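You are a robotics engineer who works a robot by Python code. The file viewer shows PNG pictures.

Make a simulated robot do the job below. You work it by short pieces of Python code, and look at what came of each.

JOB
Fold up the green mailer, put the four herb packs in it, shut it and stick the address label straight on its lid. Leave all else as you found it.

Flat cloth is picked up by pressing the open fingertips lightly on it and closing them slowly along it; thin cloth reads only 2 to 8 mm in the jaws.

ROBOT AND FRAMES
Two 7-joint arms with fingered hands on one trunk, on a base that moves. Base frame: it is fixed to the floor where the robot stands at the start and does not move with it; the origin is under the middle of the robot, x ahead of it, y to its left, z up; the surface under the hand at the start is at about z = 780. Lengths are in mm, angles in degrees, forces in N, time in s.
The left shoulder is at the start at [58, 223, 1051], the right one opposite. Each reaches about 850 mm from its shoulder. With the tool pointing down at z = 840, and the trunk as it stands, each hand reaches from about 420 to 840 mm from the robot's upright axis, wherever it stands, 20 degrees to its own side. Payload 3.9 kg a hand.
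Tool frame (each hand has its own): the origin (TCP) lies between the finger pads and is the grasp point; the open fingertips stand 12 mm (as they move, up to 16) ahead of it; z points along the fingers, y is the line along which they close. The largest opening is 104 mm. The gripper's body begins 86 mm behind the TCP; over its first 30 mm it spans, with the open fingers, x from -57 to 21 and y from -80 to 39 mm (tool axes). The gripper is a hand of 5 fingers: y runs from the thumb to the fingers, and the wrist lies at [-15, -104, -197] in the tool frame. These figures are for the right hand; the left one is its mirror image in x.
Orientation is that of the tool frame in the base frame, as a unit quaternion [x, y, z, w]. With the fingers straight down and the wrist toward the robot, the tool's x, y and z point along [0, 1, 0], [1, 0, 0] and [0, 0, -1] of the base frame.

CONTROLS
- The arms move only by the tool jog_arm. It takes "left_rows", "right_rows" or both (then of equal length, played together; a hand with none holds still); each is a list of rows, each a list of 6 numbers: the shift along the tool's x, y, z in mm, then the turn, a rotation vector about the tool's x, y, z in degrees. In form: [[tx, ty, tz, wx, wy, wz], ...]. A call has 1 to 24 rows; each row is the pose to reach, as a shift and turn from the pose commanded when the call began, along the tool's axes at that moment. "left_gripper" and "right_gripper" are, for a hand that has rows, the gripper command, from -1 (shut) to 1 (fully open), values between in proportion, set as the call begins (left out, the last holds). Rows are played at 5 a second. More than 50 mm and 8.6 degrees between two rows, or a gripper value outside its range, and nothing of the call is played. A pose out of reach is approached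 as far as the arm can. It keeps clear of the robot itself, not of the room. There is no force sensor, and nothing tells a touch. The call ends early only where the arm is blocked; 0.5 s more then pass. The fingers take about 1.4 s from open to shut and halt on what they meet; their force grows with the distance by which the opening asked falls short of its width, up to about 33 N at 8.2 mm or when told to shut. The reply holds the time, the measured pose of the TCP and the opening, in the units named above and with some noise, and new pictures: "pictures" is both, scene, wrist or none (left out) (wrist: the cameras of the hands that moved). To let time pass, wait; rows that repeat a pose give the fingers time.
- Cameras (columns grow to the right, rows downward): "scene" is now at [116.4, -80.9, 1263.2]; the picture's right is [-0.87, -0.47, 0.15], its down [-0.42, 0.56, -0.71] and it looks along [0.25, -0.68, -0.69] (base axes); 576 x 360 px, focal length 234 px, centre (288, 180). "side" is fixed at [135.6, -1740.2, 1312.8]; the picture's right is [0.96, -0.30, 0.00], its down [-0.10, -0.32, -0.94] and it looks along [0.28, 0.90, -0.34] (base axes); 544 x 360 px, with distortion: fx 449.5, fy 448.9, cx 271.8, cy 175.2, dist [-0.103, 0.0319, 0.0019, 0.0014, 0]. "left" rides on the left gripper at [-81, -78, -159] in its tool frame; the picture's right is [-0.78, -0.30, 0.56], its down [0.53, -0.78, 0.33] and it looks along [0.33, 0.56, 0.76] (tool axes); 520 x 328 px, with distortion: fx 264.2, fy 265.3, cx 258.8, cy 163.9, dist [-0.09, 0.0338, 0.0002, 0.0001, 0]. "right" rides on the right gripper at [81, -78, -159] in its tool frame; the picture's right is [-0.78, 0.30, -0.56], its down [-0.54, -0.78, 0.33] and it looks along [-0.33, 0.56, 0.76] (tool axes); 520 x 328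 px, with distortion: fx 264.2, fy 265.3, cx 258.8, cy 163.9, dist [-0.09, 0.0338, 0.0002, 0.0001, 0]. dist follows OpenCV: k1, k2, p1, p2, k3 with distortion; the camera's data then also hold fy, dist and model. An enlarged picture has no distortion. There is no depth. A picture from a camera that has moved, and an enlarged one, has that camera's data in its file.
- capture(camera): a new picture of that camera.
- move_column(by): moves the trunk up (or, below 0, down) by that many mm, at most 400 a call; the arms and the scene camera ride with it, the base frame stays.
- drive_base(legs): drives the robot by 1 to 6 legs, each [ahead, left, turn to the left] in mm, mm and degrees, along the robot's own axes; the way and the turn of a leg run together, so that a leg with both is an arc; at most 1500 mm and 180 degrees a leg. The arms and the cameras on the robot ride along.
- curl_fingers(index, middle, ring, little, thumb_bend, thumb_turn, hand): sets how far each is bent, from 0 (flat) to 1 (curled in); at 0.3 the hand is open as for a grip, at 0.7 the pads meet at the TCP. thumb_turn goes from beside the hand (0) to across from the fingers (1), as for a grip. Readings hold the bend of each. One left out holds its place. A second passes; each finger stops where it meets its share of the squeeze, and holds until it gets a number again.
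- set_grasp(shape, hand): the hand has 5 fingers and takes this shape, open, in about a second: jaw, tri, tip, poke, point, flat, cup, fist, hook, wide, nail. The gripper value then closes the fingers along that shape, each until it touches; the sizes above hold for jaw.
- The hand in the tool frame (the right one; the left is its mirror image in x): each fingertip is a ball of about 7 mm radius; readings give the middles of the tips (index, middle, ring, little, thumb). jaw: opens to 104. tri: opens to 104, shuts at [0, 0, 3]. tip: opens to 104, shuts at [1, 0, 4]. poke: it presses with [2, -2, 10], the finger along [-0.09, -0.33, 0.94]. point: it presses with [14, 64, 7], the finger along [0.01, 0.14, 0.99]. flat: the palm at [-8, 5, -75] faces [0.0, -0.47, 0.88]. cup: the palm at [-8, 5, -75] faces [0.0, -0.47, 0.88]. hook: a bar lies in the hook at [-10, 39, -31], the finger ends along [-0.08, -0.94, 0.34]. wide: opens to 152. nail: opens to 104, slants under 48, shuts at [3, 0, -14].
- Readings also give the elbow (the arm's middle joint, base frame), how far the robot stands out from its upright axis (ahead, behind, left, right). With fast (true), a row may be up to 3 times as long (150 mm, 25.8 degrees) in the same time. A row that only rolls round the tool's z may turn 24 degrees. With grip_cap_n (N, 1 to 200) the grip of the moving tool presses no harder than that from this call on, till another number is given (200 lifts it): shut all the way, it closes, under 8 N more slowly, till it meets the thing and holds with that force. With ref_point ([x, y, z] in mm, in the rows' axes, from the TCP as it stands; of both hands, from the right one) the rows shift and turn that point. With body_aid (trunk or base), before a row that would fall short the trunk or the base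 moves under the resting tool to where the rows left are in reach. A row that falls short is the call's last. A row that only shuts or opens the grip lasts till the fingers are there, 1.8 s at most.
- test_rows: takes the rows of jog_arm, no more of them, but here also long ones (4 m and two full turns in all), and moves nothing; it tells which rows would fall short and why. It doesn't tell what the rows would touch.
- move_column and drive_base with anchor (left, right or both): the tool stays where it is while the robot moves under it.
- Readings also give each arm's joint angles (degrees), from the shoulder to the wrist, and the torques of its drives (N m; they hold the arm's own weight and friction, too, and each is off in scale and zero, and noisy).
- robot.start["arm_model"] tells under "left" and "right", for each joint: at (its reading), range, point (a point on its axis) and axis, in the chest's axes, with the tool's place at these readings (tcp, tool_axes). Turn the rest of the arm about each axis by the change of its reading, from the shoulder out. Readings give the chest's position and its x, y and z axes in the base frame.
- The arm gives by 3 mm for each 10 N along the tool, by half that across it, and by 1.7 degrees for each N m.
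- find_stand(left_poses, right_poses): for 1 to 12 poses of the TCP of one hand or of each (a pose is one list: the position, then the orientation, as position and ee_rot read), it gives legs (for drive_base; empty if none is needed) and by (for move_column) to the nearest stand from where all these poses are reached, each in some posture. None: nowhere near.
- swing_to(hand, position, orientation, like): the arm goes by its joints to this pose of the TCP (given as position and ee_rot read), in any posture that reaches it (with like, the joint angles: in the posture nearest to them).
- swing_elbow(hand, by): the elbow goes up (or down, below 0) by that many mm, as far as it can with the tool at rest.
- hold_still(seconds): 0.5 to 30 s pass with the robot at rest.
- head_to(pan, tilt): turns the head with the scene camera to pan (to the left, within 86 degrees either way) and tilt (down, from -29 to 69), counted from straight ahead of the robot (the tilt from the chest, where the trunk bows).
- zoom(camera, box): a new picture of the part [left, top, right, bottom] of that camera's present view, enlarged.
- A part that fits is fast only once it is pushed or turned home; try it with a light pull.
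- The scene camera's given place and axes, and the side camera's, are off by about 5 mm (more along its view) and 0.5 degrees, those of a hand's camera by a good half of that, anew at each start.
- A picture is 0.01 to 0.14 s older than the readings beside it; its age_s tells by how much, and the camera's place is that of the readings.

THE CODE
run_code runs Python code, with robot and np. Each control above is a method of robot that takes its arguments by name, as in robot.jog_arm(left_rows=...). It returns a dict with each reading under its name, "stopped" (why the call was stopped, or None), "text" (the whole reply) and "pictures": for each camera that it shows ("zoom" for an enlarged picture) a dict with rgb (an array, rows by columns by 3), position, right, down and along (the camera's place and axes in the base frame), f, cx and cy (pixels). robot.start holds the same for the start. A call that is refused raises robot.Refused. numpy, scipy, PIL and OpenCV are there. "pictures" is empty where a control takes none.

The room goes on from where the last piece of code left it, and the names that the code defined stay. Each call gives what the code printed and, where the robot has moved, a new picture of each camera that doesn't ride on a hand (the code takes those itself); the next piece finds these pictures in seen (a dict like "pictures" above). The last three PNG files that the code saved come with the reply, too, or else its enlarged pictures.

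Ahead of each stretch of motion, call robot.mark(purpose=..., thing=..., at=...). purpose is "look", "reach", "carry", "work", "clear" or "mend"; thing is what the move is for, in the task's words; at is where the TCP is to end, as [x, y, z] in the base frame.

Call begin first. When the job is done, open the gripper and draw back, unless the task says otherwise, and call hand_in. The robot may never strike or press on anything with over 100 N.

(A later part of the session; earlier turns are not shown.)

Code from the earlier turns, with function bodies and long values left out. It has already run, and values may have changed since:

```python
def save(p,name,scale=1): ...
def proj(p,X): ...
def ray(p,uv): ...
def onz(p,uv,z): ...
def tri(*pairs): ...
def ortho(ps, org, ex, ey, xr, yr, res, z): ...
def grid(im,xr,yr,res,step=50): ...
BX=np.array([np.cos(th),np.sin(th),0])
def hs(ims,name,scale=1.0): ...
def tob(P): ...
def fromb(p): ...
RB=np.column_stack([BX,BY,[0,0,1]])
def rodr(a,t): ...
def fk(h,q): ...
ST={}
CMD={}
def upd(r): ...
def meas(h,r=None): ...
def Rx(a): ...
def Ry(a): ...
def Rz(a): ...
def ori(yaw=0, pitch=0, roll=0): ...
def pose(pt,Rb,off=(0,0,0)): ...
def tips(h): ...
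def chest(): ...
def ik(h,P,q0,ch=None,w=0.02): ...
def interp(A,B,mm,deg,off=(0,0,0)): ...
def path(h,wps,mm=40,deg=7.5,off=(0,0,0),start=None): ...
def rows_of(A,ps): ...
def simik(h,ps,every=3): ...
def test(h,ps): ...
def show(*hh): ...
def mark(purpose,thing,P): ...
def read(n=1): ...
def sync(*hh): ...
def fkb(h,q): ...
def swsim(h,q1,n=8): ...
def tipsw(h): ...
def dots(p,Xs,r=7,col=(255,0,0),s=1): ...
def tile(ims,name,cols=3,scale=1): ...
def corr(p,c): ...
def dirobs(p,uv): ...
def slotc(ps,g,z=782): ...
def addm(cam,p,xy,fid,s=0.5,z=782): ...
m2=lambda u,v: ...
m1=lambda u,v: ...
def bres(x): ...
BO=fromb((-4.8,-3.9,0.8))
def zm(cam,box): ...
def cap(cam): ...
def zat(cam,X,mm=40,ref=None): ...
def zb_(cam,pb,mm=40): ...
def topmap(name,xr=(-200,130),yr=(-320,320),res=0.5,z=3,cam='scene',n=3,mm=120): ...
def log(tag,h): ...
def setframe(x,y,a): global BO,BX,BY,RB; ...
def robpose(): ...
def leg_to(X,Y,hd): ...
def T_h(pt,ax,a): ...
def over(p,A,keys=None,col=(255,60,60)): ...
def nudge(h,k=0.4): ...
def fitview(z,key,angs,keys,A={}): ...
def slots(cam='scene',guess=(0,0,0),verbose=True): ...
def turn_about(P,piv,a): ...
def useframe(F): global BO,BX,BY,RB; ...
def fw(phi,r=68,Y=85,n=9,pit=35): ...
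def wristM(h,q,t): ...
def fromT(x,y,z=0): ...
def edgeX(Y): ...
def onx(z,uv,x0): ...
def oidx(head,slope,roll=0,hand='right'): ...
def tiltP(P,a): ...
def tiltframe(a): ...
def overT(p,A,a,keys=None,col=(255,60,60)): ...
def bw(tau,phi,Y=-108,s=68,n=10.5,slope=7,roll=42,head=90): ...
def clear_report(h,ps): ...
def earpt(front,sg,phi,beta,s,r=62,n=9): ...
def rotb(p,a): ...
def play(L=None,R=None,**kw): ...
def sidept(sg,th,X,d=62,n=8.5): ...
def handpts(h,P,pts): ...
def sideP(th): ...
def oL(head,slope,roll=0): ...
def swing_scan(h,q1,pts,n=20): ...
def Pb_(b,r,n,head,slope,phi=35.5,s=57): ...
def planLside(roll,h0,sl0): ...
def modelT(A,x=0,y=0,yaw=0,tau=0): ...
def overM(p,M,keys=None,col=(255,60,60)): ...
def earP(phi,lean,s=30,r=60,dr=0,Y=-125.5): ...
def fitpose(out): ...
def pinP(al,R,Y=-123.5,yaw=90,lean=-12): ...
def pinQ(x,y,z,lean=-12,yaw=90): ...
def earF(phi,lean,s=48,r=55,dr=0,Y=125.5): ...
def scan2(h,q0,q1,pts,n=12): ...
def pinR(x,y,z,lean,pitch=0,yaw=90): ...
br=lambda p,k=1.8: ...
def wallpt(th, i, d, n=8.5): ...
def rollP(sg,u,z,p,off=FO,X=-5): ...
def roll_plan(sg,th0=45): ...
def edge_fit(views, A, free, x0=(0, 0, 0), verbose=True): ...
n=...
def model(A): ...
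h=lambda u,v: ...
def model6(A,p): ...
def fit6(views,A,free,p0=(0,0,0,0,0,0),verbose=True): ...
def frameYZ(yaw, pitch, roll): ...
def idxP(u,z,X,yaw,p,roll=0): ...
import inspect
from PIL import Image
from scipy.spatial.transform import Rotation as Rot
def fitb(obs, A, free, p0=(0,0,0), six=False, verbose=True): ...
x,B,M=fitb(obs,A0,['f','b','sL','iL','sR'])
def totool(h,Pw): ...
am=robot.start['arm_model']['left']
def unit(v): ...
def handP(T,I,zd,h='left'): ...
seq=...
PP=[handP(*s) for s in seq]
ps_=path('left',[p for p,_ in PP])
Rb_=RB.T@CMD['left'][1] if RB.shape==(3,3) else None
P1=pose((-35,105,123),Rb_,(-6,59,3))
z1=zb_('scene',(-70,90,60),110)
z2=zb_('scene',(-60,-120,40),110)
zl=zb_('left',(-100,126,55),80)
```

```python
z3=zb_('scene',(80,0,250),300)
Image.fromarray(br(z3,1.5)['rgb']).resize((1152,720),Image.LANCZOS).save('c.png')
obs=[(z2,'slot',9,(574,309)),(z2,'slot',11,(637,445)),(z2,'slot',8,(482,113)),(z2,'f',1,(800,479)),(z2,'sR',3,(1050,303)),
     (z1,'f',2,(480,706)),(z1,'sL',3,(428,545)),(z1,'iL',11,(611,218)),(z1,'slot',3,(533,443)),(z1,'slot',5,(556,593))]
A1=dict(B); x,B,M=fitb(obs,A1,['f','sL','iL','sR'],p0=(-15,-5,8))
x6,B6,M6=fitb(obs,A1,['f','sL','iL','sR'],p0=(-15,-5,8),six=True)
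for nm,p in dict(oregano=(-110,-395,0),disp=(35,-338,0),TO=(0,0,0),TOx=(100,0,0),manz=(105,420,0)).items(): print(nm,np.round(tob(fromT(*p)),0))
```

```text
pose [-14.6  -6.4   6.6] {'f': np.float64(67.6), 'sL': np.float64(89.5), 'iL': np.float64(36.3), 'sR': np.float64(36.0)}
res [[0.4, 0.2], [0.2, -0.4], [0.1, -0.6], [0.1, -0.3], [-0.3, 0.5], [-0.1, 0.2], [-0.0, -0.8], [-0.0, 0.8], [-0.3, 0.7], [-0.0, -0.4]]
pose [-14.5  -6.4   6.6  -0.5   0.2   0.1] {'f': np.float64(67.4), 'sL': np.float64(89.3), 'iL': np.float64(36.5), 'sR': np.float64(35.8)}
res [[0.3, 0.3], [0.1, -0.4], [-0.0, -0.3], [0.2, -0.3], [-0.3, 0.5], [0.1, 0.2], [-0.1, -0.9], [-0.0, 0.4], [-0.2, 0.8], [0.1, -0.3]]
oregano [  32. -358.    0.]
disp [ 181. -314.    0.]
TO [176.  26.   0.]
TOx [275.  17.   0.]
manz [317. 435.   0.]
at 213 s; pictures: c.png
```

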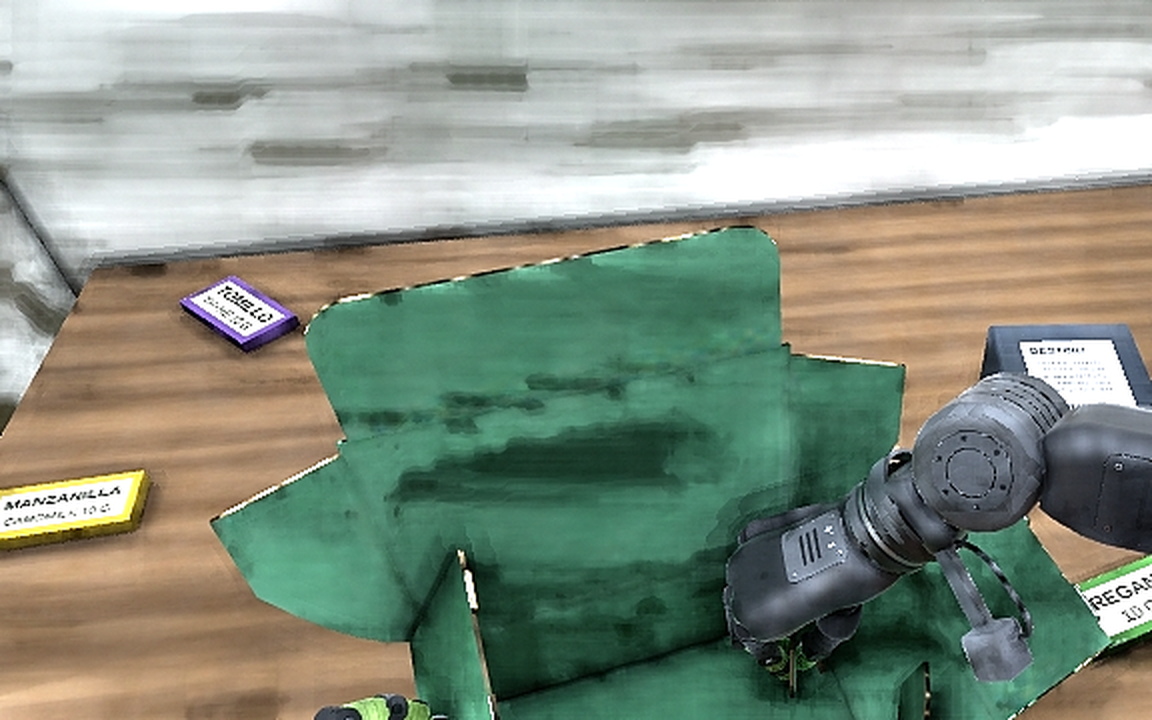

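```python
print('BO before',BO)
if abs(BO[0]-344.12965981)<0.01:
    setframe(-14.6,-6.4,6.6)
print(BO,BX)
show()
print('edge',[round(float(edgeX(y)),1) for y in (-128,0,128)], np.round(robpose(),1))
for nm,p in dict(oregano=(-110,-395,0),disp=(35,-338,0),TO=(0,0,0),TOx=(100,0,0),manz=(105,420,0)).items(): print(nm,np.round(tob(fromT(*p)),0))
for h in ('left','right'):
    print(h,np.round(tob(CMD[h][0]),1)); print(np.round(RB.T@CMD[h][1],3))
```

```text
BO before [344.12965981   9.35055386 780.8       ]
[328.21118985   8.5006631  780.8       ] [ 0.97023487 -0.24216584  0.        ]
left tcp [-46.8 131.9  82.9] meas-cmd [-0.3  0.5  0.7] rot [-0.4 -0.3  0.2] gap 95.3 q [-26.  49. -12. 134. 128.  12. -71.] elbow [-376.  536.  161.]
   tips [[-13.3, 115.4, 115.5], [2.8, 125.4, 116.8], [11.4, 139.3, 111.4], [9.0, 162.6, 114.5], [-85.2, 137.6, 46.3]] bend [0.37, 0.3, 0.3, 0.33, 0.34, 0.98]
right tcp [ 32.3 -95.8  26.3] meas-cmd [-0.4 -0.7  3.9] rot [ 0.2 -0.2 -0. ] gap 0.0 q [ 77.  32. -90.  88.  95. -46. -50.] elbow [-250. -377.  276.]
   tips [[27.7, -91.5, 20.7], [43.7, -97.8, 24.8], [56.5, -103.5, 34.1], [69.9, -103.4, 47.1], [30.5, -105.2, 23.5]] bend [0.7, 0.72, 0.73, 0.72, 0.68, 1.0]
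edge [-50.5, -25.0, 0.4] [-442.6   67.9  -15.3]
oregano [   6. -355.    0.]
disp [ 159. -328.    0.]
TO [193.  10.   0.]
TOx [291. -10.   0.]
manz [380. 400.   0.]
left [-46.5 131.4  82.2]
[[ 0.592  0.702  0.396]
 [ 0.701 -0.205 -0.683]
 [-0.398  0.682 -0.613]]
right [ 32.7 -95.2  22.4]
[[-0.961  0.185  0.204]
 [ 0.181  0.983 -0.039]
 [-0.208  0.    -0.978]]
at 213 s; pictures: none, as the robot has not moved
```

```python
def rigid(P,dx,dy,a):
    """move pose P rigidly: turn by a about box origin, then shift (dx,dy) in box frame"""
    Rb=RB.T@P[1]; p=tob(P[0]); Q=Rot.from_euler('Z',a,degrees=True).as_matrix()
    return (fromb(Q@p+np.array([dx,dy,0])), RB@Q@Rb)
dx,dy,da=84,-6,-11.4
L0=CMD['left']; R0=CMD['right']
Rend=pinR(29,-106,23.5,-12,0,93)
print(np.round(tob(Rend[0]),1)); print(np.round(RB.T@Rend[1],3))
n=7
Ls=[rigid(L0,dx*s,dy*s,da*s) for s in np.arange(1,n+1)/n]
Rrel=path('right',[Rend],mm=1.0)
Rs=[rigid(Rrel[min(len(Rrel)-1,int(round(s*len(Rrel)))-1)],dx*s,dy*s,da*s) for s in np.arange(1,n+1)/n]
print([np.round(tob(p[0]),1).tolist() for p in Rs])
simik('left',Ls,3); simik('right',Rs,3)
```

```text
Traceback (most recent call last):
  File "code131", line 7, in <module>
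    Rend=pinR(29,-106,23.5,-12,0,93)
  File "code105", line 4, in pinR
    def pinR(x,y,z,lean,pitch=0,yaw=90): return pose((x,y,z),ori(yaw,pitch,lean),(0,0,3.5))
                                                             ~~~^^^^^^^^^^^^^^^^
  File "code9", line 30, in ori
    return Rz(yaw)@Rx(roll)@Ry(-pitch)@R0
           ~~~~~~~~~~~~~~~~~~~~~~~~~~~^~~
ValueError: setting an array element with a sequence. The requested array has an inhomogeneous shape after 2 dimensions. The detected shape was (2, 3) + inhomogeneous part.
at 213 s; pictures: none, as the robot has not moved
```

```python
R0=np.array([[0,1,0],[1,0,0],[0,0,-1.0]])
import dis,types
used=set()
def gl(co):
    for i in dis.get_instructions(co):
        if i.opname=='LOAD_GLOBAL': used.add(i.argval)
    for c in co.co_consts:
        if isinstance(c,types.CodeType): gl(c)
for k,v in list(globals().items()):
    if isinstance(v,types.FunctionType) and v.__code__.co_filename.startswith('code'): gl(v.__code__)
import builtins
print(sorted(u for u in used if not hasattr(builtins,u) and not isinstance(globals().get(u),types.FunctionType)))
Lc0=CMD['left']
Rend=pinR(29,-104,23.5,-12,0,90)
print(np.round(tob(Rend[0]),1)); print(np.round(RB.T@Rend[1],3))
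nn=7
Ls=[rigid(Lc0,dx*s,dy*s,da*s) for s in np.arange(1,nn+1)/nn]
Rrel=path('right',[Rend],mm=0.5,deg=0.5)
Rs=[rigid(Rrel[min(len(Rrel)-1,int(round(s*len(Rrel)))-1)],dx*s,dy*s,da*s) for s in np.arange(1,nn+1)/nn]
print([np.round(tob(p[0]),1).tolist() for p in Rs])
simik('left',Ls,3); simik('right',Rs,3)
```

```text
['AM', 'BO', 'BX', 'BY', 'CC', 'CMD', 'EA', 'EU', 'F5', 'HZ', 'IT', 'IXLp', 'IXR', 'Image', 'LOG', 'OBS', 'R', 'R0', 'RB', 'Rot', 'SL', 'ST', 'THL', 'TO', 'TOf', 'cams', 'cv2', 'dis', 'fk_', 'np', 'p', 'robot', 'slotg', 'types', 'used']
[  28.3 -104.    26.9]
[[-0.978 -0.     0.208]
 [ 0.     1.    -0.   ]
 [-0.208  0.    -0.978]]
[[41.3, -98.1, 23.1], [49.9, -100.9, 23.7], [58.4, -103.6, 24.3], [66.5, -106.6, 25.1], [74.8, -109.0, 25.7], [83.0, -111.4, 26.3], [91.2, -113.5, 26.9]]
0 [-21.  52. -14. 131. 131.  11. -70.] 0.0 elbow [-353.  540.  162.] wrist [-168.  303.  126.]
3 [ -9.  55. -17. 122. 135.   2. -67.] 0.0 elbow [-307.  538.  164.] wrist [-106.  314.  126.]
6 [  4.  54. -22. 111. 136.  -9. -64.] 0.0 elbow [-266.  525.  161.] wrist [-42. 324. 126.]
0 [ 76.  31. -89.  85.  96. -46. -53.] 0.0 elbow [-244. -372.  274.] wrist [  -4. -196.  219.]
3 [ 76.  28. -87.  78. 100. -48. -58.] 0.0 elbow [-234. -360.  273.] wrist [  21. -204.  221.]
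6 [ 76.  25. -86.  70. 102. -51. -63.] 0.0 elbow [-222. -346.  272.] wrist [  45. -211.  223.]
at 213 s; pictures: none, as the robot has not moved
```

```python
Rend=pinR(29,-104,20.5,-12,0,90)
Rrel=path('right',[Rend],mm=0.5,deg=0.5)
Rs=[rigid(Rrel[min(len(Rrel)-1,int(round(s*len(Rrel)))-1)],dx*s,dy*s,da*s) for s in np.arange(1,nn+1)/nn]
mark('mend','mailer: slide it back onto the table, square',Rs[-1])
r=play(L=Ls,R=Rs)
setframe(dx,dy,da)
show()
def look3():
    global z1,z2,z3
    z1=zb_('scene',(-50,90,60),120); z2=zb_('scene',(-50,-120,40),120)
    Image.fromarray(br(z1,1.5)['rgb']).resize((1152,720),Image.LANCZOS).save('a.png')
    Image.fromarray(br(z2,1.5)['rgb']).resize((1152,720),Image.LANCZOS).save('b.png')
look3()
```

```text
left tcp [-45.3 132.4  82. ] meas-cmd [ 1.2  1.1 -0.2] rot [-0.3 -0.  -0. ] gap 96.1 q [  4.  54. -22. 111. 139.  -9. -67.] elbow [-448.  449.  163.]
   tips [[-11.3, 115.5, 114.7], [4.5, 125.8, 115.7], [13.1, 139.6, 110.3], [12.2, 163.3, 114.5], [-85.5, 143.0, 39.7]] bend [0.36, 0.3, 0.3, 0.32, 0.34, 0.97]
right tcp [  27.4 -105.1   26.4] meas-cmd [-0.9 -1.1  2.5] rot [ 0.3  0.3 -0.1] gap 0.0 q [ 77.  25. -87.  71. 103. -50. -63.] elbow [-232. -399.  271.]
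   tips [[22.0, -101.6, 20.8], [39.7, -106.3, 24.5], [54.3, -109.1, 33.2], [66.2, -104.8, 47.6], [27.3, -114.5, 23.6]] bend [0.7, 0.72, 0.73, 0.72, 0.68, 1.0]
at 216 s; pictures: scene, side, a.png, b.png
```

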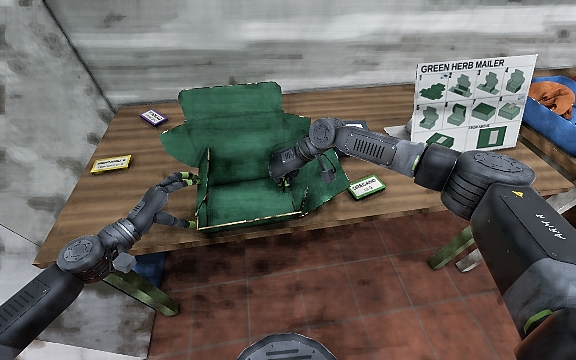

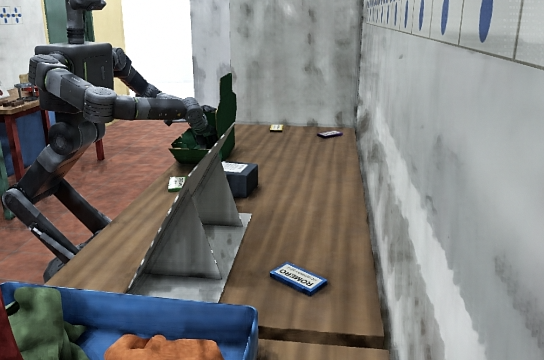

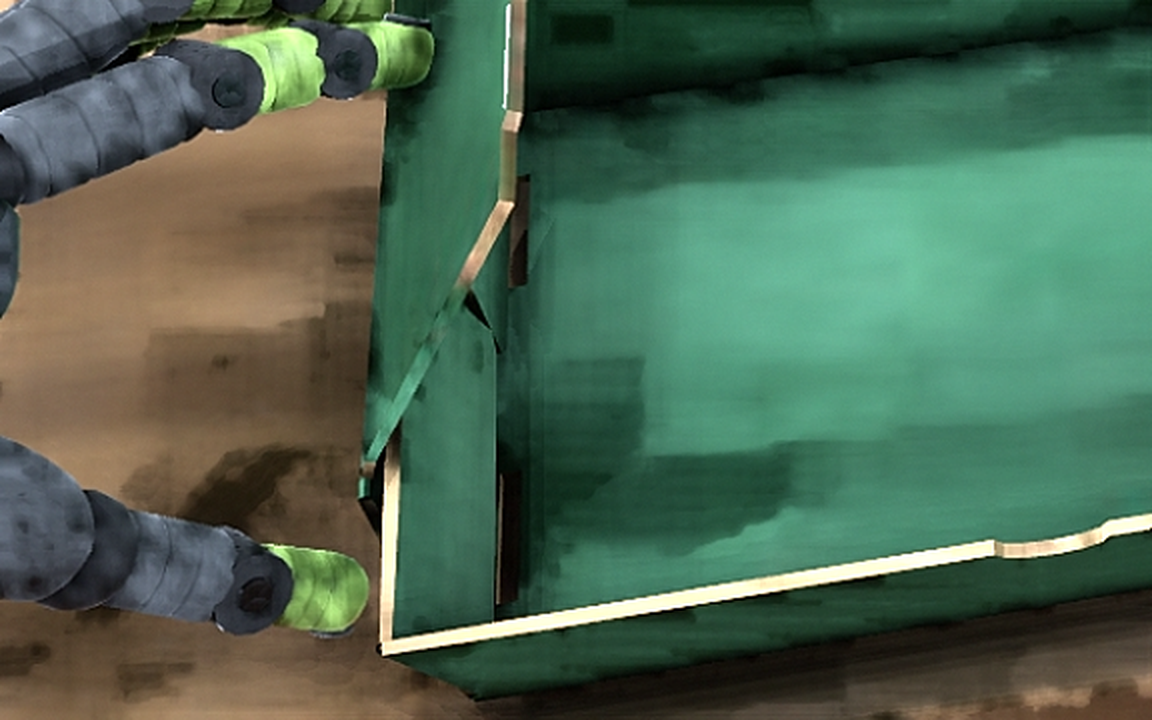

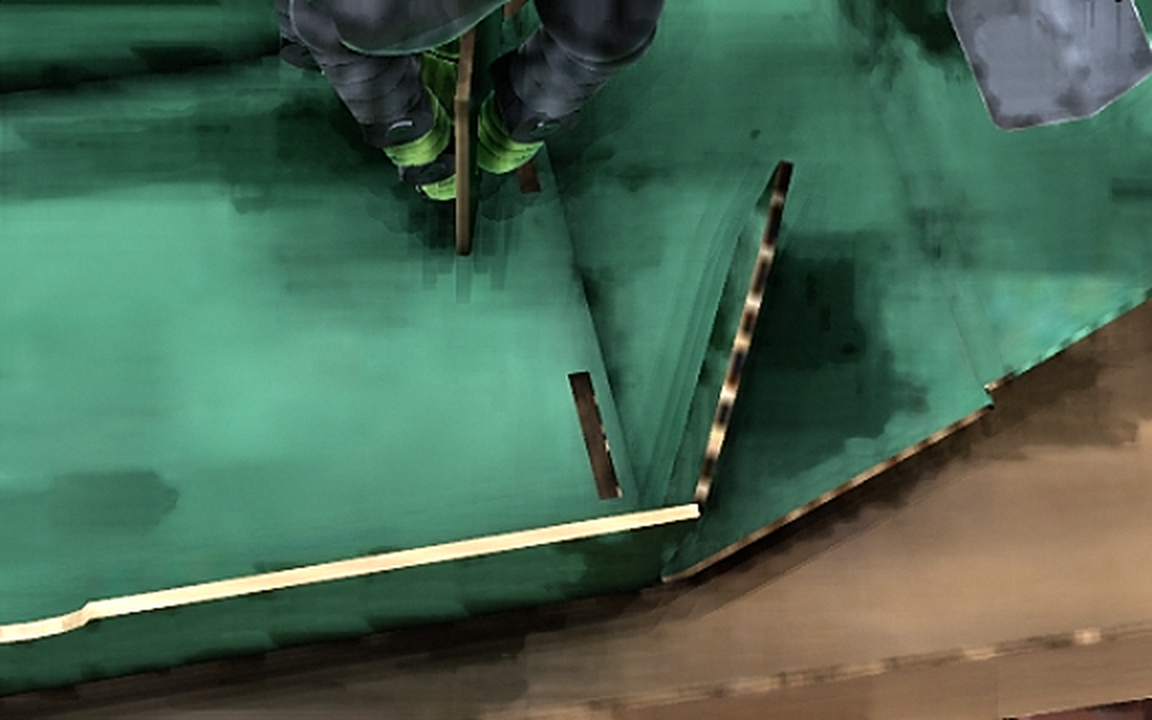

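```python
obs=[(z2,'slot',9,(578,373)),(z2,'slot',11,(610,497)),(z2,'slot',8,(531,192)),(z2,'f',1,(699,510)),(z2,'sR',3,(992,405)),
     (z1,'f',2,(385,649)),(z1,'sL',3,(364,499)),(z1,'iL',11,(507,203)),(z1,'slot',3,(511,474)),(z1,'slot',5,(507,603)),(z1,'slot',2,(517,287)),(z1,'slot',0,(521,176))]
x,B,M=fitb(obs,dict(B),['f','sL','iL','sR'],p0=(0,0,0))
setframe(*x[:3]); show()
print('edge',[round(float(edgeX(y)),1) for y in (-128,0,128)], np.round(robpose(),1))
print(np.round(RB.T@CMD['left'][1],3), np.round(tob(CMD['left'][0]),1))
print(np.round([totool('left',t) for t in tipsw('left')],1))
```

```text
pose [-5.3 -2.4  2.3] {'f': np.float64(67.4), 'sL': np.float64(89.9), 'iL': np.float64(32.7), 'sR': np.float64(35.6)}
res [[0.3, 0.2], [0.3, -0.1], [0.1, -0.5], [0.6, -0.3], [-0.3, 0.3], [-0.9, 0.2], [0.1, 0.1], [-0.1, 0.3], [0.1, 0.1], [0.2, -0.3], [-0.1, -0.6], [-0.3, 0.2]]
left tcp [-34.4 136.3  82. ] meas-cmd [ 1.3  1.  -0.2] rot [-0.3 -0.  -0. ] gap 96.1 q [  4.  54. -22. 111. 139.  -9. -67.] elbow [-424.  470.  163.]
   tips [[-1.1, 118.0, 114.7], [15.1, 127.6, 115.7], [24.2, 141.1, 110.3], [24.3, 164.8, 114.5], [-74.2, 148.5, 39.7]] bend [0.36, 0.3, 0.3, 0.32, 0.34, 0.97]
right tcp [  28.5 -103.9   26.4] meas-cmd [-0.9 -1.   2.5] rot [ 0.3  0.3 -0.1] gap 0.0 q [ 77.  25. -87.  71. 103. -50. -63.] elbow [-243. -387.  271.]
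   tips [[23.3, -100.3, 20.8], [40.8, -105.7, 24.5], [55.3, -109.1, 33.2], [67.3, -105.3, 47.6], [28.0, -113.4, 23.6]] bend [0.7, 0.72, 0.73, 0.72, 0.68, 1.0]
edge [-107.7, -102.8, -98.0] [-526.2   -7.7   -6.2]
[[ 0.62   0.693  0.368]
 [ 0.676 -0.234 -0.699]
 [-0.398  0.682 -0.613]] [-35.7 135.3  82.2]
[[ -4.8  49.6   5.2]
 [ 11.3  59.3   3.8]
 [ 28.2  58.8   1. ]
 [ 42.6  56.3 -18.2]
 [  0.5 -59.3   2.6]]
at 216 s; pictures: none, as the robot has not moved
```

```python
mark('reach','mailer: left thumb to the front wall',CMD['left'])
upd(robot.curl_fingers(thumb_bend=0.0,hand='left'))
show()
print(np.round([totool('left',t) for t in tipsw('left')],1))
zl=zb_('left',(-90,150,55),90)
z1=zb_('scene',(-70,150,60),120)
Image.fromarray(br(z1,1.5)['rgb']).resize((1152,720),Image.LANCZOS).save('a.png')
Image.fromarray(br(zl,2.0)['rgb']).resize((1040,656),Image.LANCZOS).save('c.png')
```

```text
left tcp [-34.3 134.8  84. ] meas-cmd [ 1.4 -0.5  1.8] rot [-0.2 -0.1  0.3] gap 112.3 q [  4.  54. -22. 111. 139.  -9. -67.] elbow [-424.  468.  164.]
   tips [[-2.7, 114.9, 115.4], [15.2, 126.4, 117.7], [24.2, 139.9, 112.3], [24.2, 163.6, 116.6], [-90.9, 158.4, 35.2]] bend [0.37, 0.3, 0.3, 0.32, 0.0, 0.97]
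right tcp [  28.3 -104.1   26.4] meas-cmd [-1.1 -1.2  2.5] rot [ 0.2  0.3 -0. ] gap 0.0 q [ 77.  25. -87.  71. 103. -50. -63.] elbow [-243. -387.  271.]
   tips [[23.1, -100.5, 20.8], [40.6, -105.8, 24.5], [55.1, -109.2, 33.2], [67.1, -105.4, 47.6], [27.9, -113.6, 23.6]] bend [0.7, 0.72, 0.73, 0.72, 0.68, 1.0]
[[ -6.6  47.9   6.6]
 [ 11.3  59.3   3.8]
 [ 28.2  58.8   1. ]
 [ 42.6  56.3 -18.2]
 [  0.6 -78.   -7.8]]
at 217 s; pictures: scene, side, a.png, c.png
```

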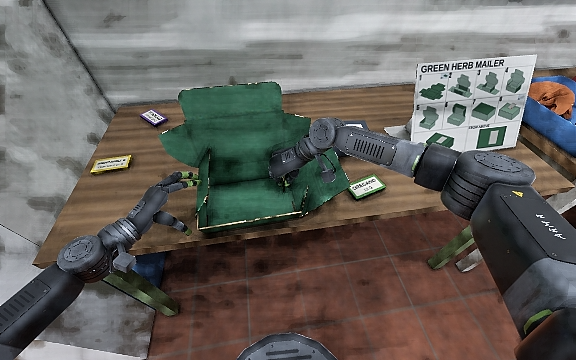

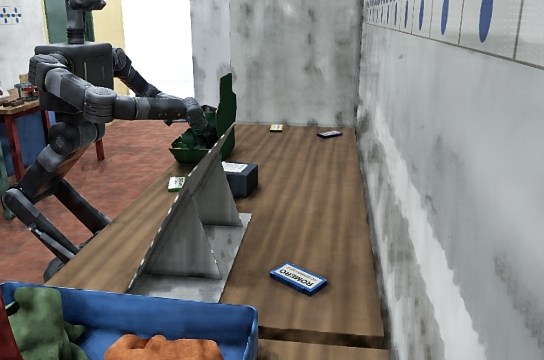

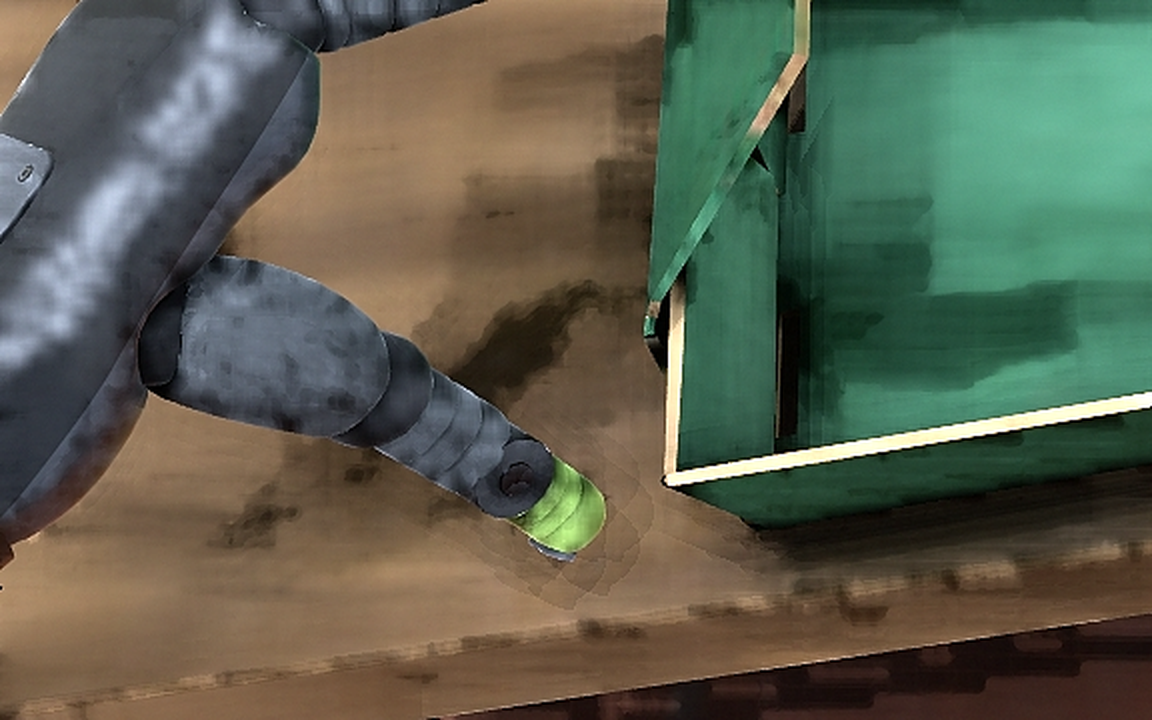

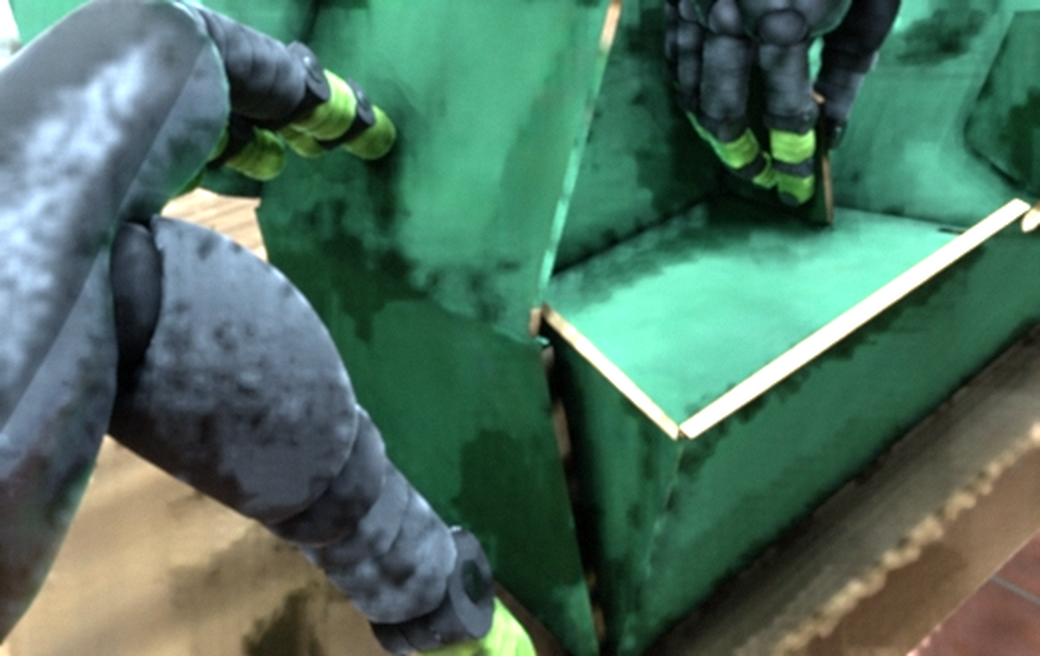

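```python
def poseTI(T,I,zd,tT,tI):
    """pose putting tool point tI on I and tool point tT toward T (box frame)"""
    a=unit(np.array(tI,float)-np.array(tT,float)); b=unit(np.array(I,float)-np.array(T,float))
    def tri_(a,z): 
        c=unit(np.array(z)-a*np.dot(a,z)); return np.array([a,c,np.cross(a,c)]).T
    Rb=tri_(b,zd)@tri_(a,[0,0,1.0]).T
    return pose(I,Rb,tI)
tI=(-6,52,5.5); tT=(0.6,-78,-7.8)
print('now cmd',handpts('left',CMD['left'],[tI,tT]))
W1=poseTI((-135,152,42),(-35,114,115),(0.42,-0.62,-0.66),tT,tI)
print(handpts('left',W1,[tI,tT,(11,59,4),(28,59,1),(0,-40,-55),(0,-28,-85),(-81,-78,-159),(15,-104,-197)]))
Rp=(CMD['right'][0]+np.array([0,0,-6.0]),CMD['right'][1])
Ls=[CMD['left']]*2+path('left',[W1],mm=10)
Rs=path('right',[Rp],mm=3)
print(len(Ls),len(Rs))
mark('reach','mailer: left thumb to the front wall',W1)
r=play(L=Ls,R=Rs)
show(); look3()
print(np.round([totool('left',t) for t in tipsw('left')],1))
```

```text
now cmd [[  6. 123. 112.]
 [-93. 159.  34.]]
[[ -29.  123.  110.]
 [-137.  151.   42.]
 [ -33.  110.  122.]
 [ -43.   99.  131.]
 [-126.  174.   97.]
 [-129.  190.  125.]
 [-155.  307.  113.]
 [-239.  262.  160.]]
6 2
left tcp [-74.5 132.8  85.8] meas-cmd [-0.8  0.8  1.5] rot [-0.3 -0.2  0.4] gap 111.0 q [  3.  66. -32. 124. 140.  13. -63.] elbow [-423.  499.  214.]
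   tips [[-40.0, 116.5, 112.9], [-22.1, 128.2, 115.6], [-15.1, 142.9, 110.6], [-17.4, 166.2, 116.4], [-136.8, 152.5, 42.4]] bend [0.37, 0.3, 0.3, 0.32, 0.0, 0.97]
right tcp [  28.1 -101.    25.9] meas-cmd [-1.3  2.   8. ] rot [ 0.2 -0.1 -0. ] gap 0.0 q [ 77.  25. -86.  71. 103. -50. -63.] elbow [-245. -384.  271.]
   tips [[22.9, -97.3, 20.3], [38.9, -101.5, 24.2], [53.9, -105.5, 33.6], [66.7, -102.2, 47.4], [27.7, -110.4, 23.1]] bend [0.7, 0.72, 0.73, 0.72, 0.68, 1.0]
[[ -5.6  46.1   5.6]
 [ 11.3  59.3   3.8]
 [ 28.2  58.8   1. ]
 [ 42.6  56.3 -18.2]
 [  0.6 -78.   -7.8]]
at 219 s; pictures: scene, side, a.png, b.png
```

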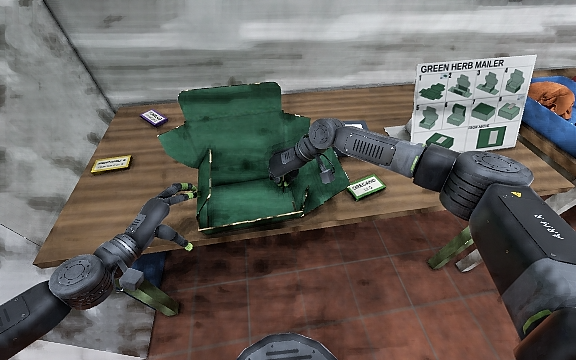

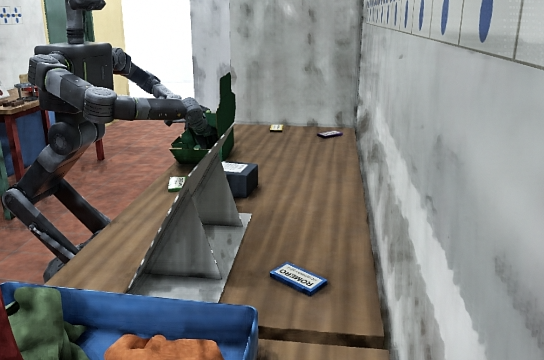

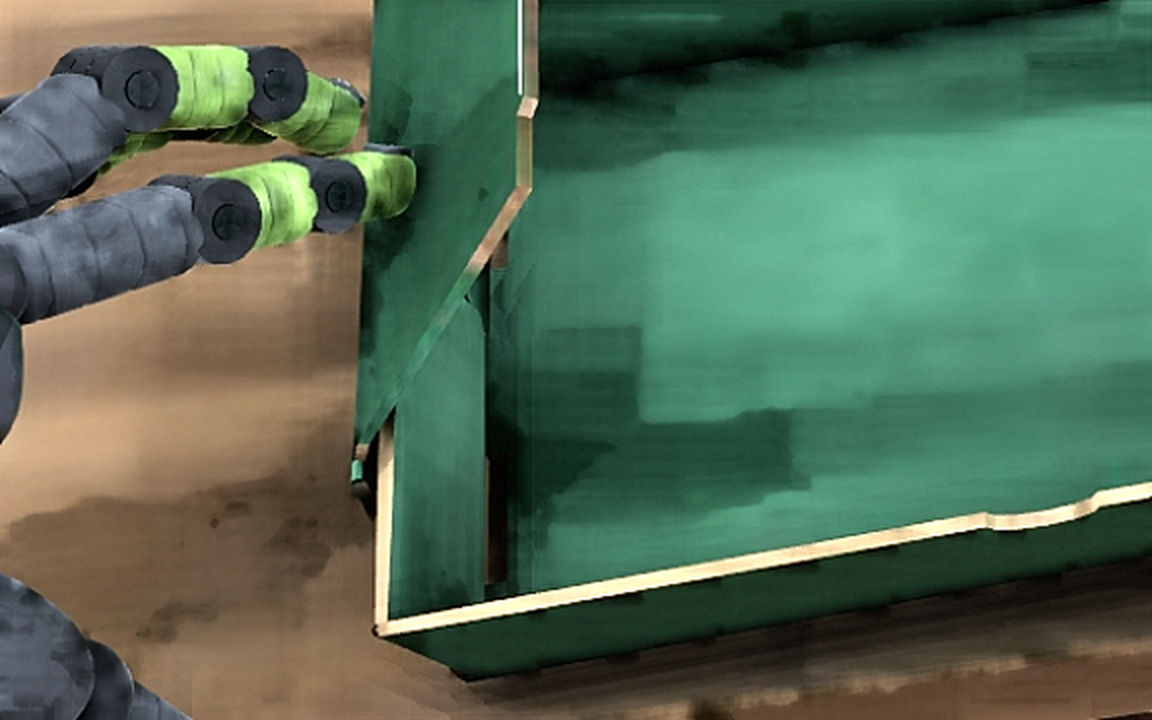

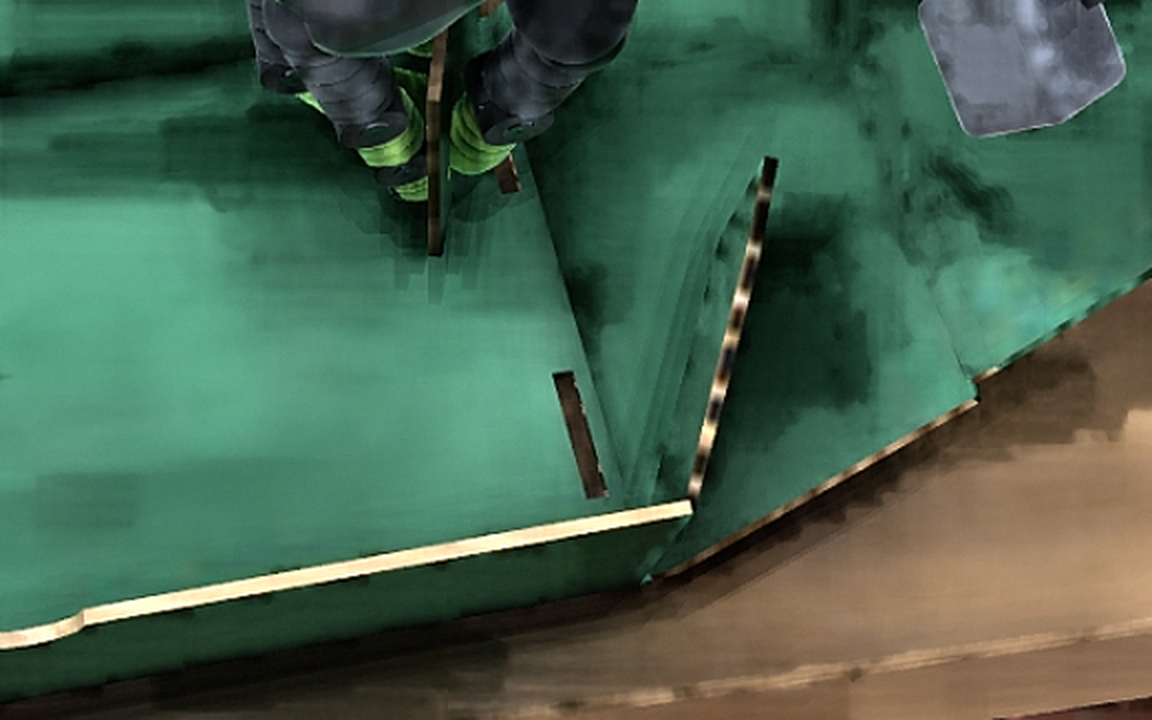

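```python
obs=[(z2,'slot',9,(562,372)),(z2,'slot',11,(597,497)),(z2,'slot',8,(511,192)),(z2,'f',1,(691,507)),(z2,'sR',3,(977,401)),
     (z1,'f',2,(380,629)),(z1,'sL',3,(356,483)),(z1,'iL',11,(525,188)),(z1,'slot',5,(494,582))]
x,B,M=fitb(obs,dict(B),['f','sL','iL','sR'],p0=(0,0,0))
setframe(*x[:3]); show()
def tp(h,P,pts): return np.round([tob(P[0]+P[1]@np.array(q,float)) for q in pts],0).tolist()
tI=(-5.6,47,5.6)
W2=poseTI((-141,96,47),(-35,110,113),(0.5,-0.42,-0.76),tT,tI)
pts=[tI,tT,(11,59,4),(28,59,1),(0,-40,-55),(0,-28,-85),(-81,-78,-159),(15,-104,-197)]
Ls=path('left',[W2],mm=20,deg=6)
for P_ in Ls: print(tp('left',P_,pts))
simik('left',Ls,2)
```

```text
pose [-1.9 -0.6  1. ] {'f': np.float64(67.5), 'sL': np.float64(90.0), 'iL': np.float64(35.9), 'sR': np.float64(35.6)}
res [[0.1, 0.4], [0.0, -0.2], [-0.0, -0.3], [0.5, -0.3], [0.1, -0.1], [-1.0, 0.2], [0.1, -0.4], [-0.1, 0.4], [0.3, -0.1]]
left tcp [-70.4 134.6  85.8] meas-cmd [-0.8  0.8  1.5] rot [-0.3 -0.2  0.4] gap 111.0 q [  3.  66. -32. 124. 140.  13. -63.] elbow [-412.  506.  214.]
   tips [[-36.2, 117.7, 112.9], [-18.1, 129.1, 115.6], [-10.8, 143.7, 110.6], [-12.7, 167.0, 116.4], [-132.3, 155.3, 42.4]] bend [0.37, 0.3, 0.3, 0.32, 0.0, 0.97]
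right tcp [  28.3 -100.9   25.9] meas-cmd [-1.3  2.   8. ] rot [ 0.2 -0.1 -0. ] gap 0.0 q [ 77.  25. -86.  71. 103. -50. -63.] elbow [-250. -379.  271.]
   tips [[23.2, -97.2, 20.3], [39.1, -101.6, 24.2], [54.0, -105.8, 33.6], [66.9, -102.8, 47.4], [27.7, -110.3, 23.1]] bend [0.7, 0.72, 0.73, 0.72, 0.68, 1.0]
[[-34.0, 115.0, 112.0], [-135.0, 144.0, 42.0], [-18.0, 128.0, 114.0], [-12.0, 143.0, 109.0], [-126.0, 166.0, 98.0], [-130.0, 182.0, 126.0], [-237.0, 167.0, 178.0], [-232.0, 269.0, 150.0]]
[[-34.0, 114.0, 112.0], [-137.0, 132.0, 43.0], [-19.0, 128.0, 114.0], [-14.0, 144.0, 109.0], [-130.0, 155.0, 99.0], [-135.0, 171.0, 126.0], [-240.0, 146.0, 180.0], [-245.0, 248.0, 151.0]]
[[-34.0, 112.0, 113.0], [-139.0, 120.0, 44.0], [-20.0, 128.0, 114.0], [-17.0, 144.0, 109.0], [-134.0, 144.0, 100.0], [-140.0, 160.0, 127.0], [-242.0, 125.0, 182.0], [-257.0, 226.0, 152.0]]
[[-34.0, 111.0, 113.0], [-141.0, 108.0, 46.0], [-22.0, 128.0, 114.0], [-21.0, 144.0, 109.0], [-137.0, 133.0, 101.0], [-145.0, 148.0, 128.0], [-242.0, 105.0, 184.0], [-267.0, 203.0, 153.0]]
[[-35.0, 110.0, 113.0], [-141.0, 96.0, 47.0], [-25.0, 128.0, 114.0], [-25.0, 144.0, 108.0], [-140.0, 122.0, 102.0], [-149.0, 136.0, 129.0], [-241.0, 84.0, 186.0], [-275.0, 180.0, 155.0]]
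0 [  6.  65. -37. 127. 145.  23. -68.] 0.0 elbow [-409.  508.  207.] wrist [-232.  269.  149.]
2 [  7.  58. -40. 132. 147.  41. -75.] 0.0 elbow [-409.  488.  174.] wrist [-257.  227.  152.]
4 [  7.  48. -43. 134. 145.  57. -81.] 0.0 elbow [-410.  450.  129.] wrist [-275.  180.  155.]
at 219 s; pictures: none, as the robot has not moved
```

```python
mark('reach','mailer: left thumb to the front wall',W2)
r=play(L=Ls)
show(); look3()
zl=zb_('left',(-80,100,75),100)
Image.fromarray(br(zl,2.0)['rgb']).resize((1040,656),Image.LANCZOS).save('b.png')
print(np.round([totool('left',t) for t in tipsw('left')],1))
```

```text
left tcp [-74.7 109.5  88.7] meas-cmd [0.3 1.6 1.6] rot [ 0.1 -0.   0.6] gap 108.9 q [  7.  49. -43. 134. 145.  58. -80.] elbow [-411.  451.  136.]
   tips [[-35.8, 112.9, 112.9], [-24.7, 130.4, 115.6], [-25.3, 146.5, 109.9], [-37.7, 166.5, 115.3], [-140.8, 97.0, 48.5]] bend [0.38, 0.3, 0.3, 0.32, 0.0, 0.97]
right tcp [  28.2 -101.5   25.8] meas-cmd [-1.4  1.4  7.9] rot [ 0.3 -0.1 -0.1] gap 0.0 q [ 77.  25. -86.  71. 103. -50. -63.] elbow [-249. -381.  271.]
   tips [[23.1, -97.7, 20.2], [39.0, -102.2, 24.1], [53.9, -106.4, 33.5], [66.8, -103.5, 47.3], [27.6, -110.9, 23.0]] bend [0.7, 0.72, 0.73, 0.72, 0.68, 1.0]
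[[ -4.2  45.4   5.8]
 [ 11.3  59.3   3.8]
 [ 28.2  58.8   1. ]
 [ 42.6  56.3 -18.2]
 [  0.6 -78.   -7.8]]
at 220 s; pictures: scene, side, a.png, b.png
```

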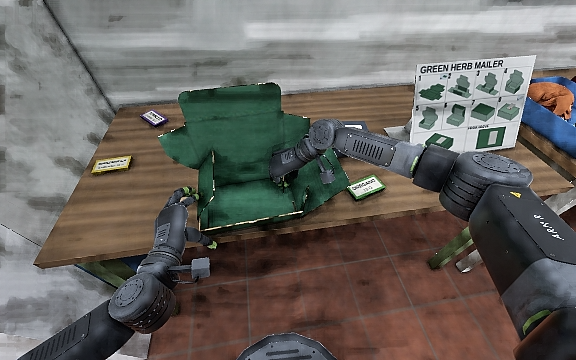

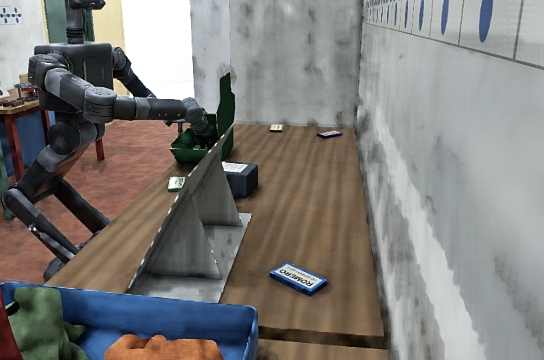

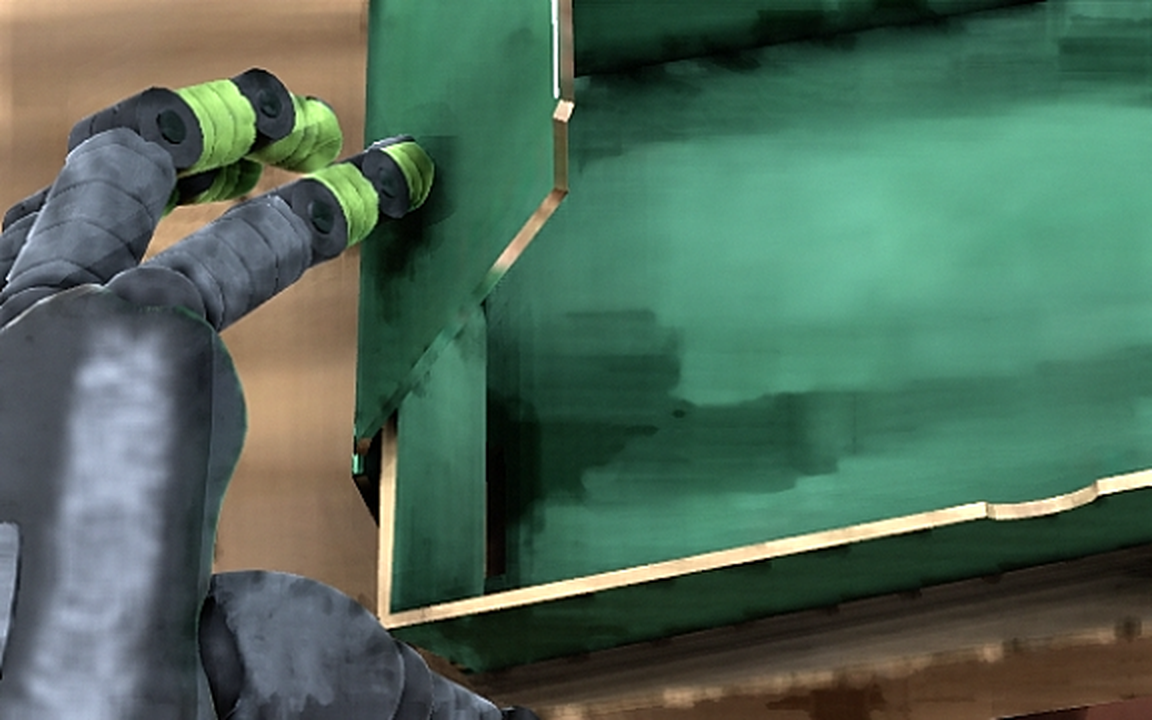

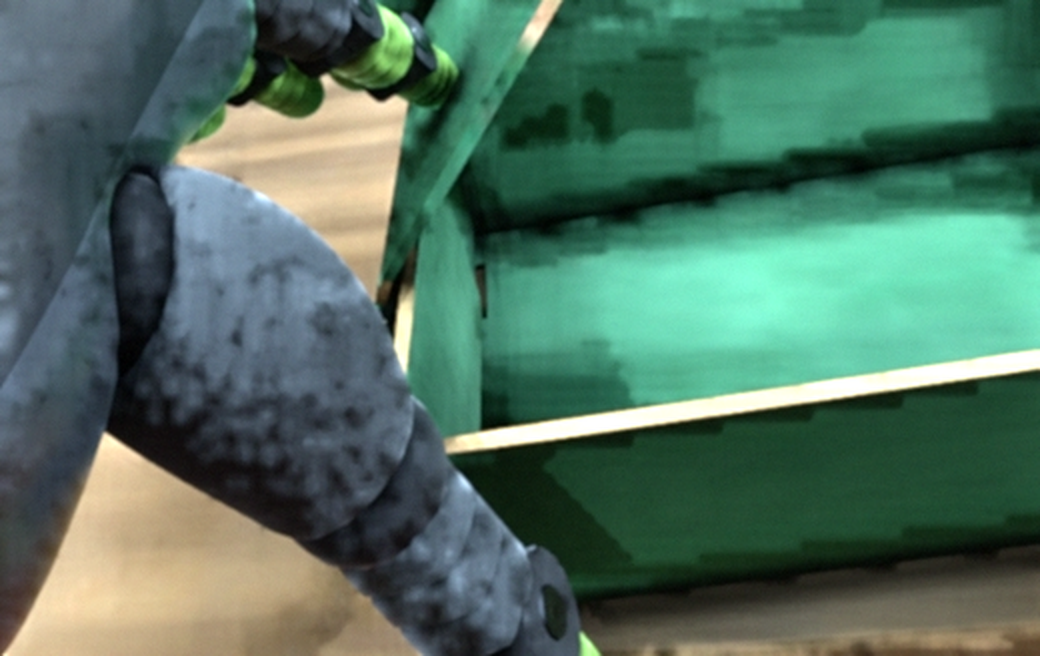

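```python
mark('work','mailer: push the front wall upright',CMD['left'])
upd(robot.curl_fingers(thumb_bend=0.59,hand='left'))
show(); look3()
zl=zb_('left',(-80,100,75),100)
Image.fromarray(br(zl,2.0)['rgb']).resize((1040,656),Image.LANCZOS).save('c.png')
print(np.round([totool('left',t) for t in tipsw('left')],1))
```

```text
left tcp [-74.1 109.3  88.5] meas-cmd [0.9 1.5 1.4] rot [ 0.  -0.1  0.2] gap 28.2 q [  7.  49. -43. 134. 145.  57. -80.] elbow [-408.  452.  137.]
   tips [[-34.1, 112.0, 113.9], [-24.0, 129.9, 115.5], [-24.5, 146.1, 109.7], [-36.8, 166.1, 115.1], [-75.8, 105.0, 101.5]] bend [0.37, 0.3, 0.3, 0.32, 0.86, 0.98]
right tcp [  29.9 -102.6   24.2] meas-cmd [0.3 0.2 6.3] rot [ 0.3 -0.1 -0.1] gap 0.0 q [ 77.  25. -86.  70. 103. -50. -63.] elbow [-249. -381.  271.]
   tips [[24.8, -98.9, 18.6], [40.7, -103.3, 22.5], [55.6, -107.6, 31.9], [68.5, -104.6, 45.7], [29.3, -112.1, 21.4]] bend [0.7, 0.72, 0.73, 0.72, 0.68, 1.0]
[[ -5.   46.8   5.9]
 [ 11.3  59.3   3.8]
 [ 28.2  58.8   1. ]
 [ 42.6  56.3 -18.2]
 [ -9.7   5.3  -8.2]]
at 221 s; pictures: scene, side, a.png, b.png, c.png
```

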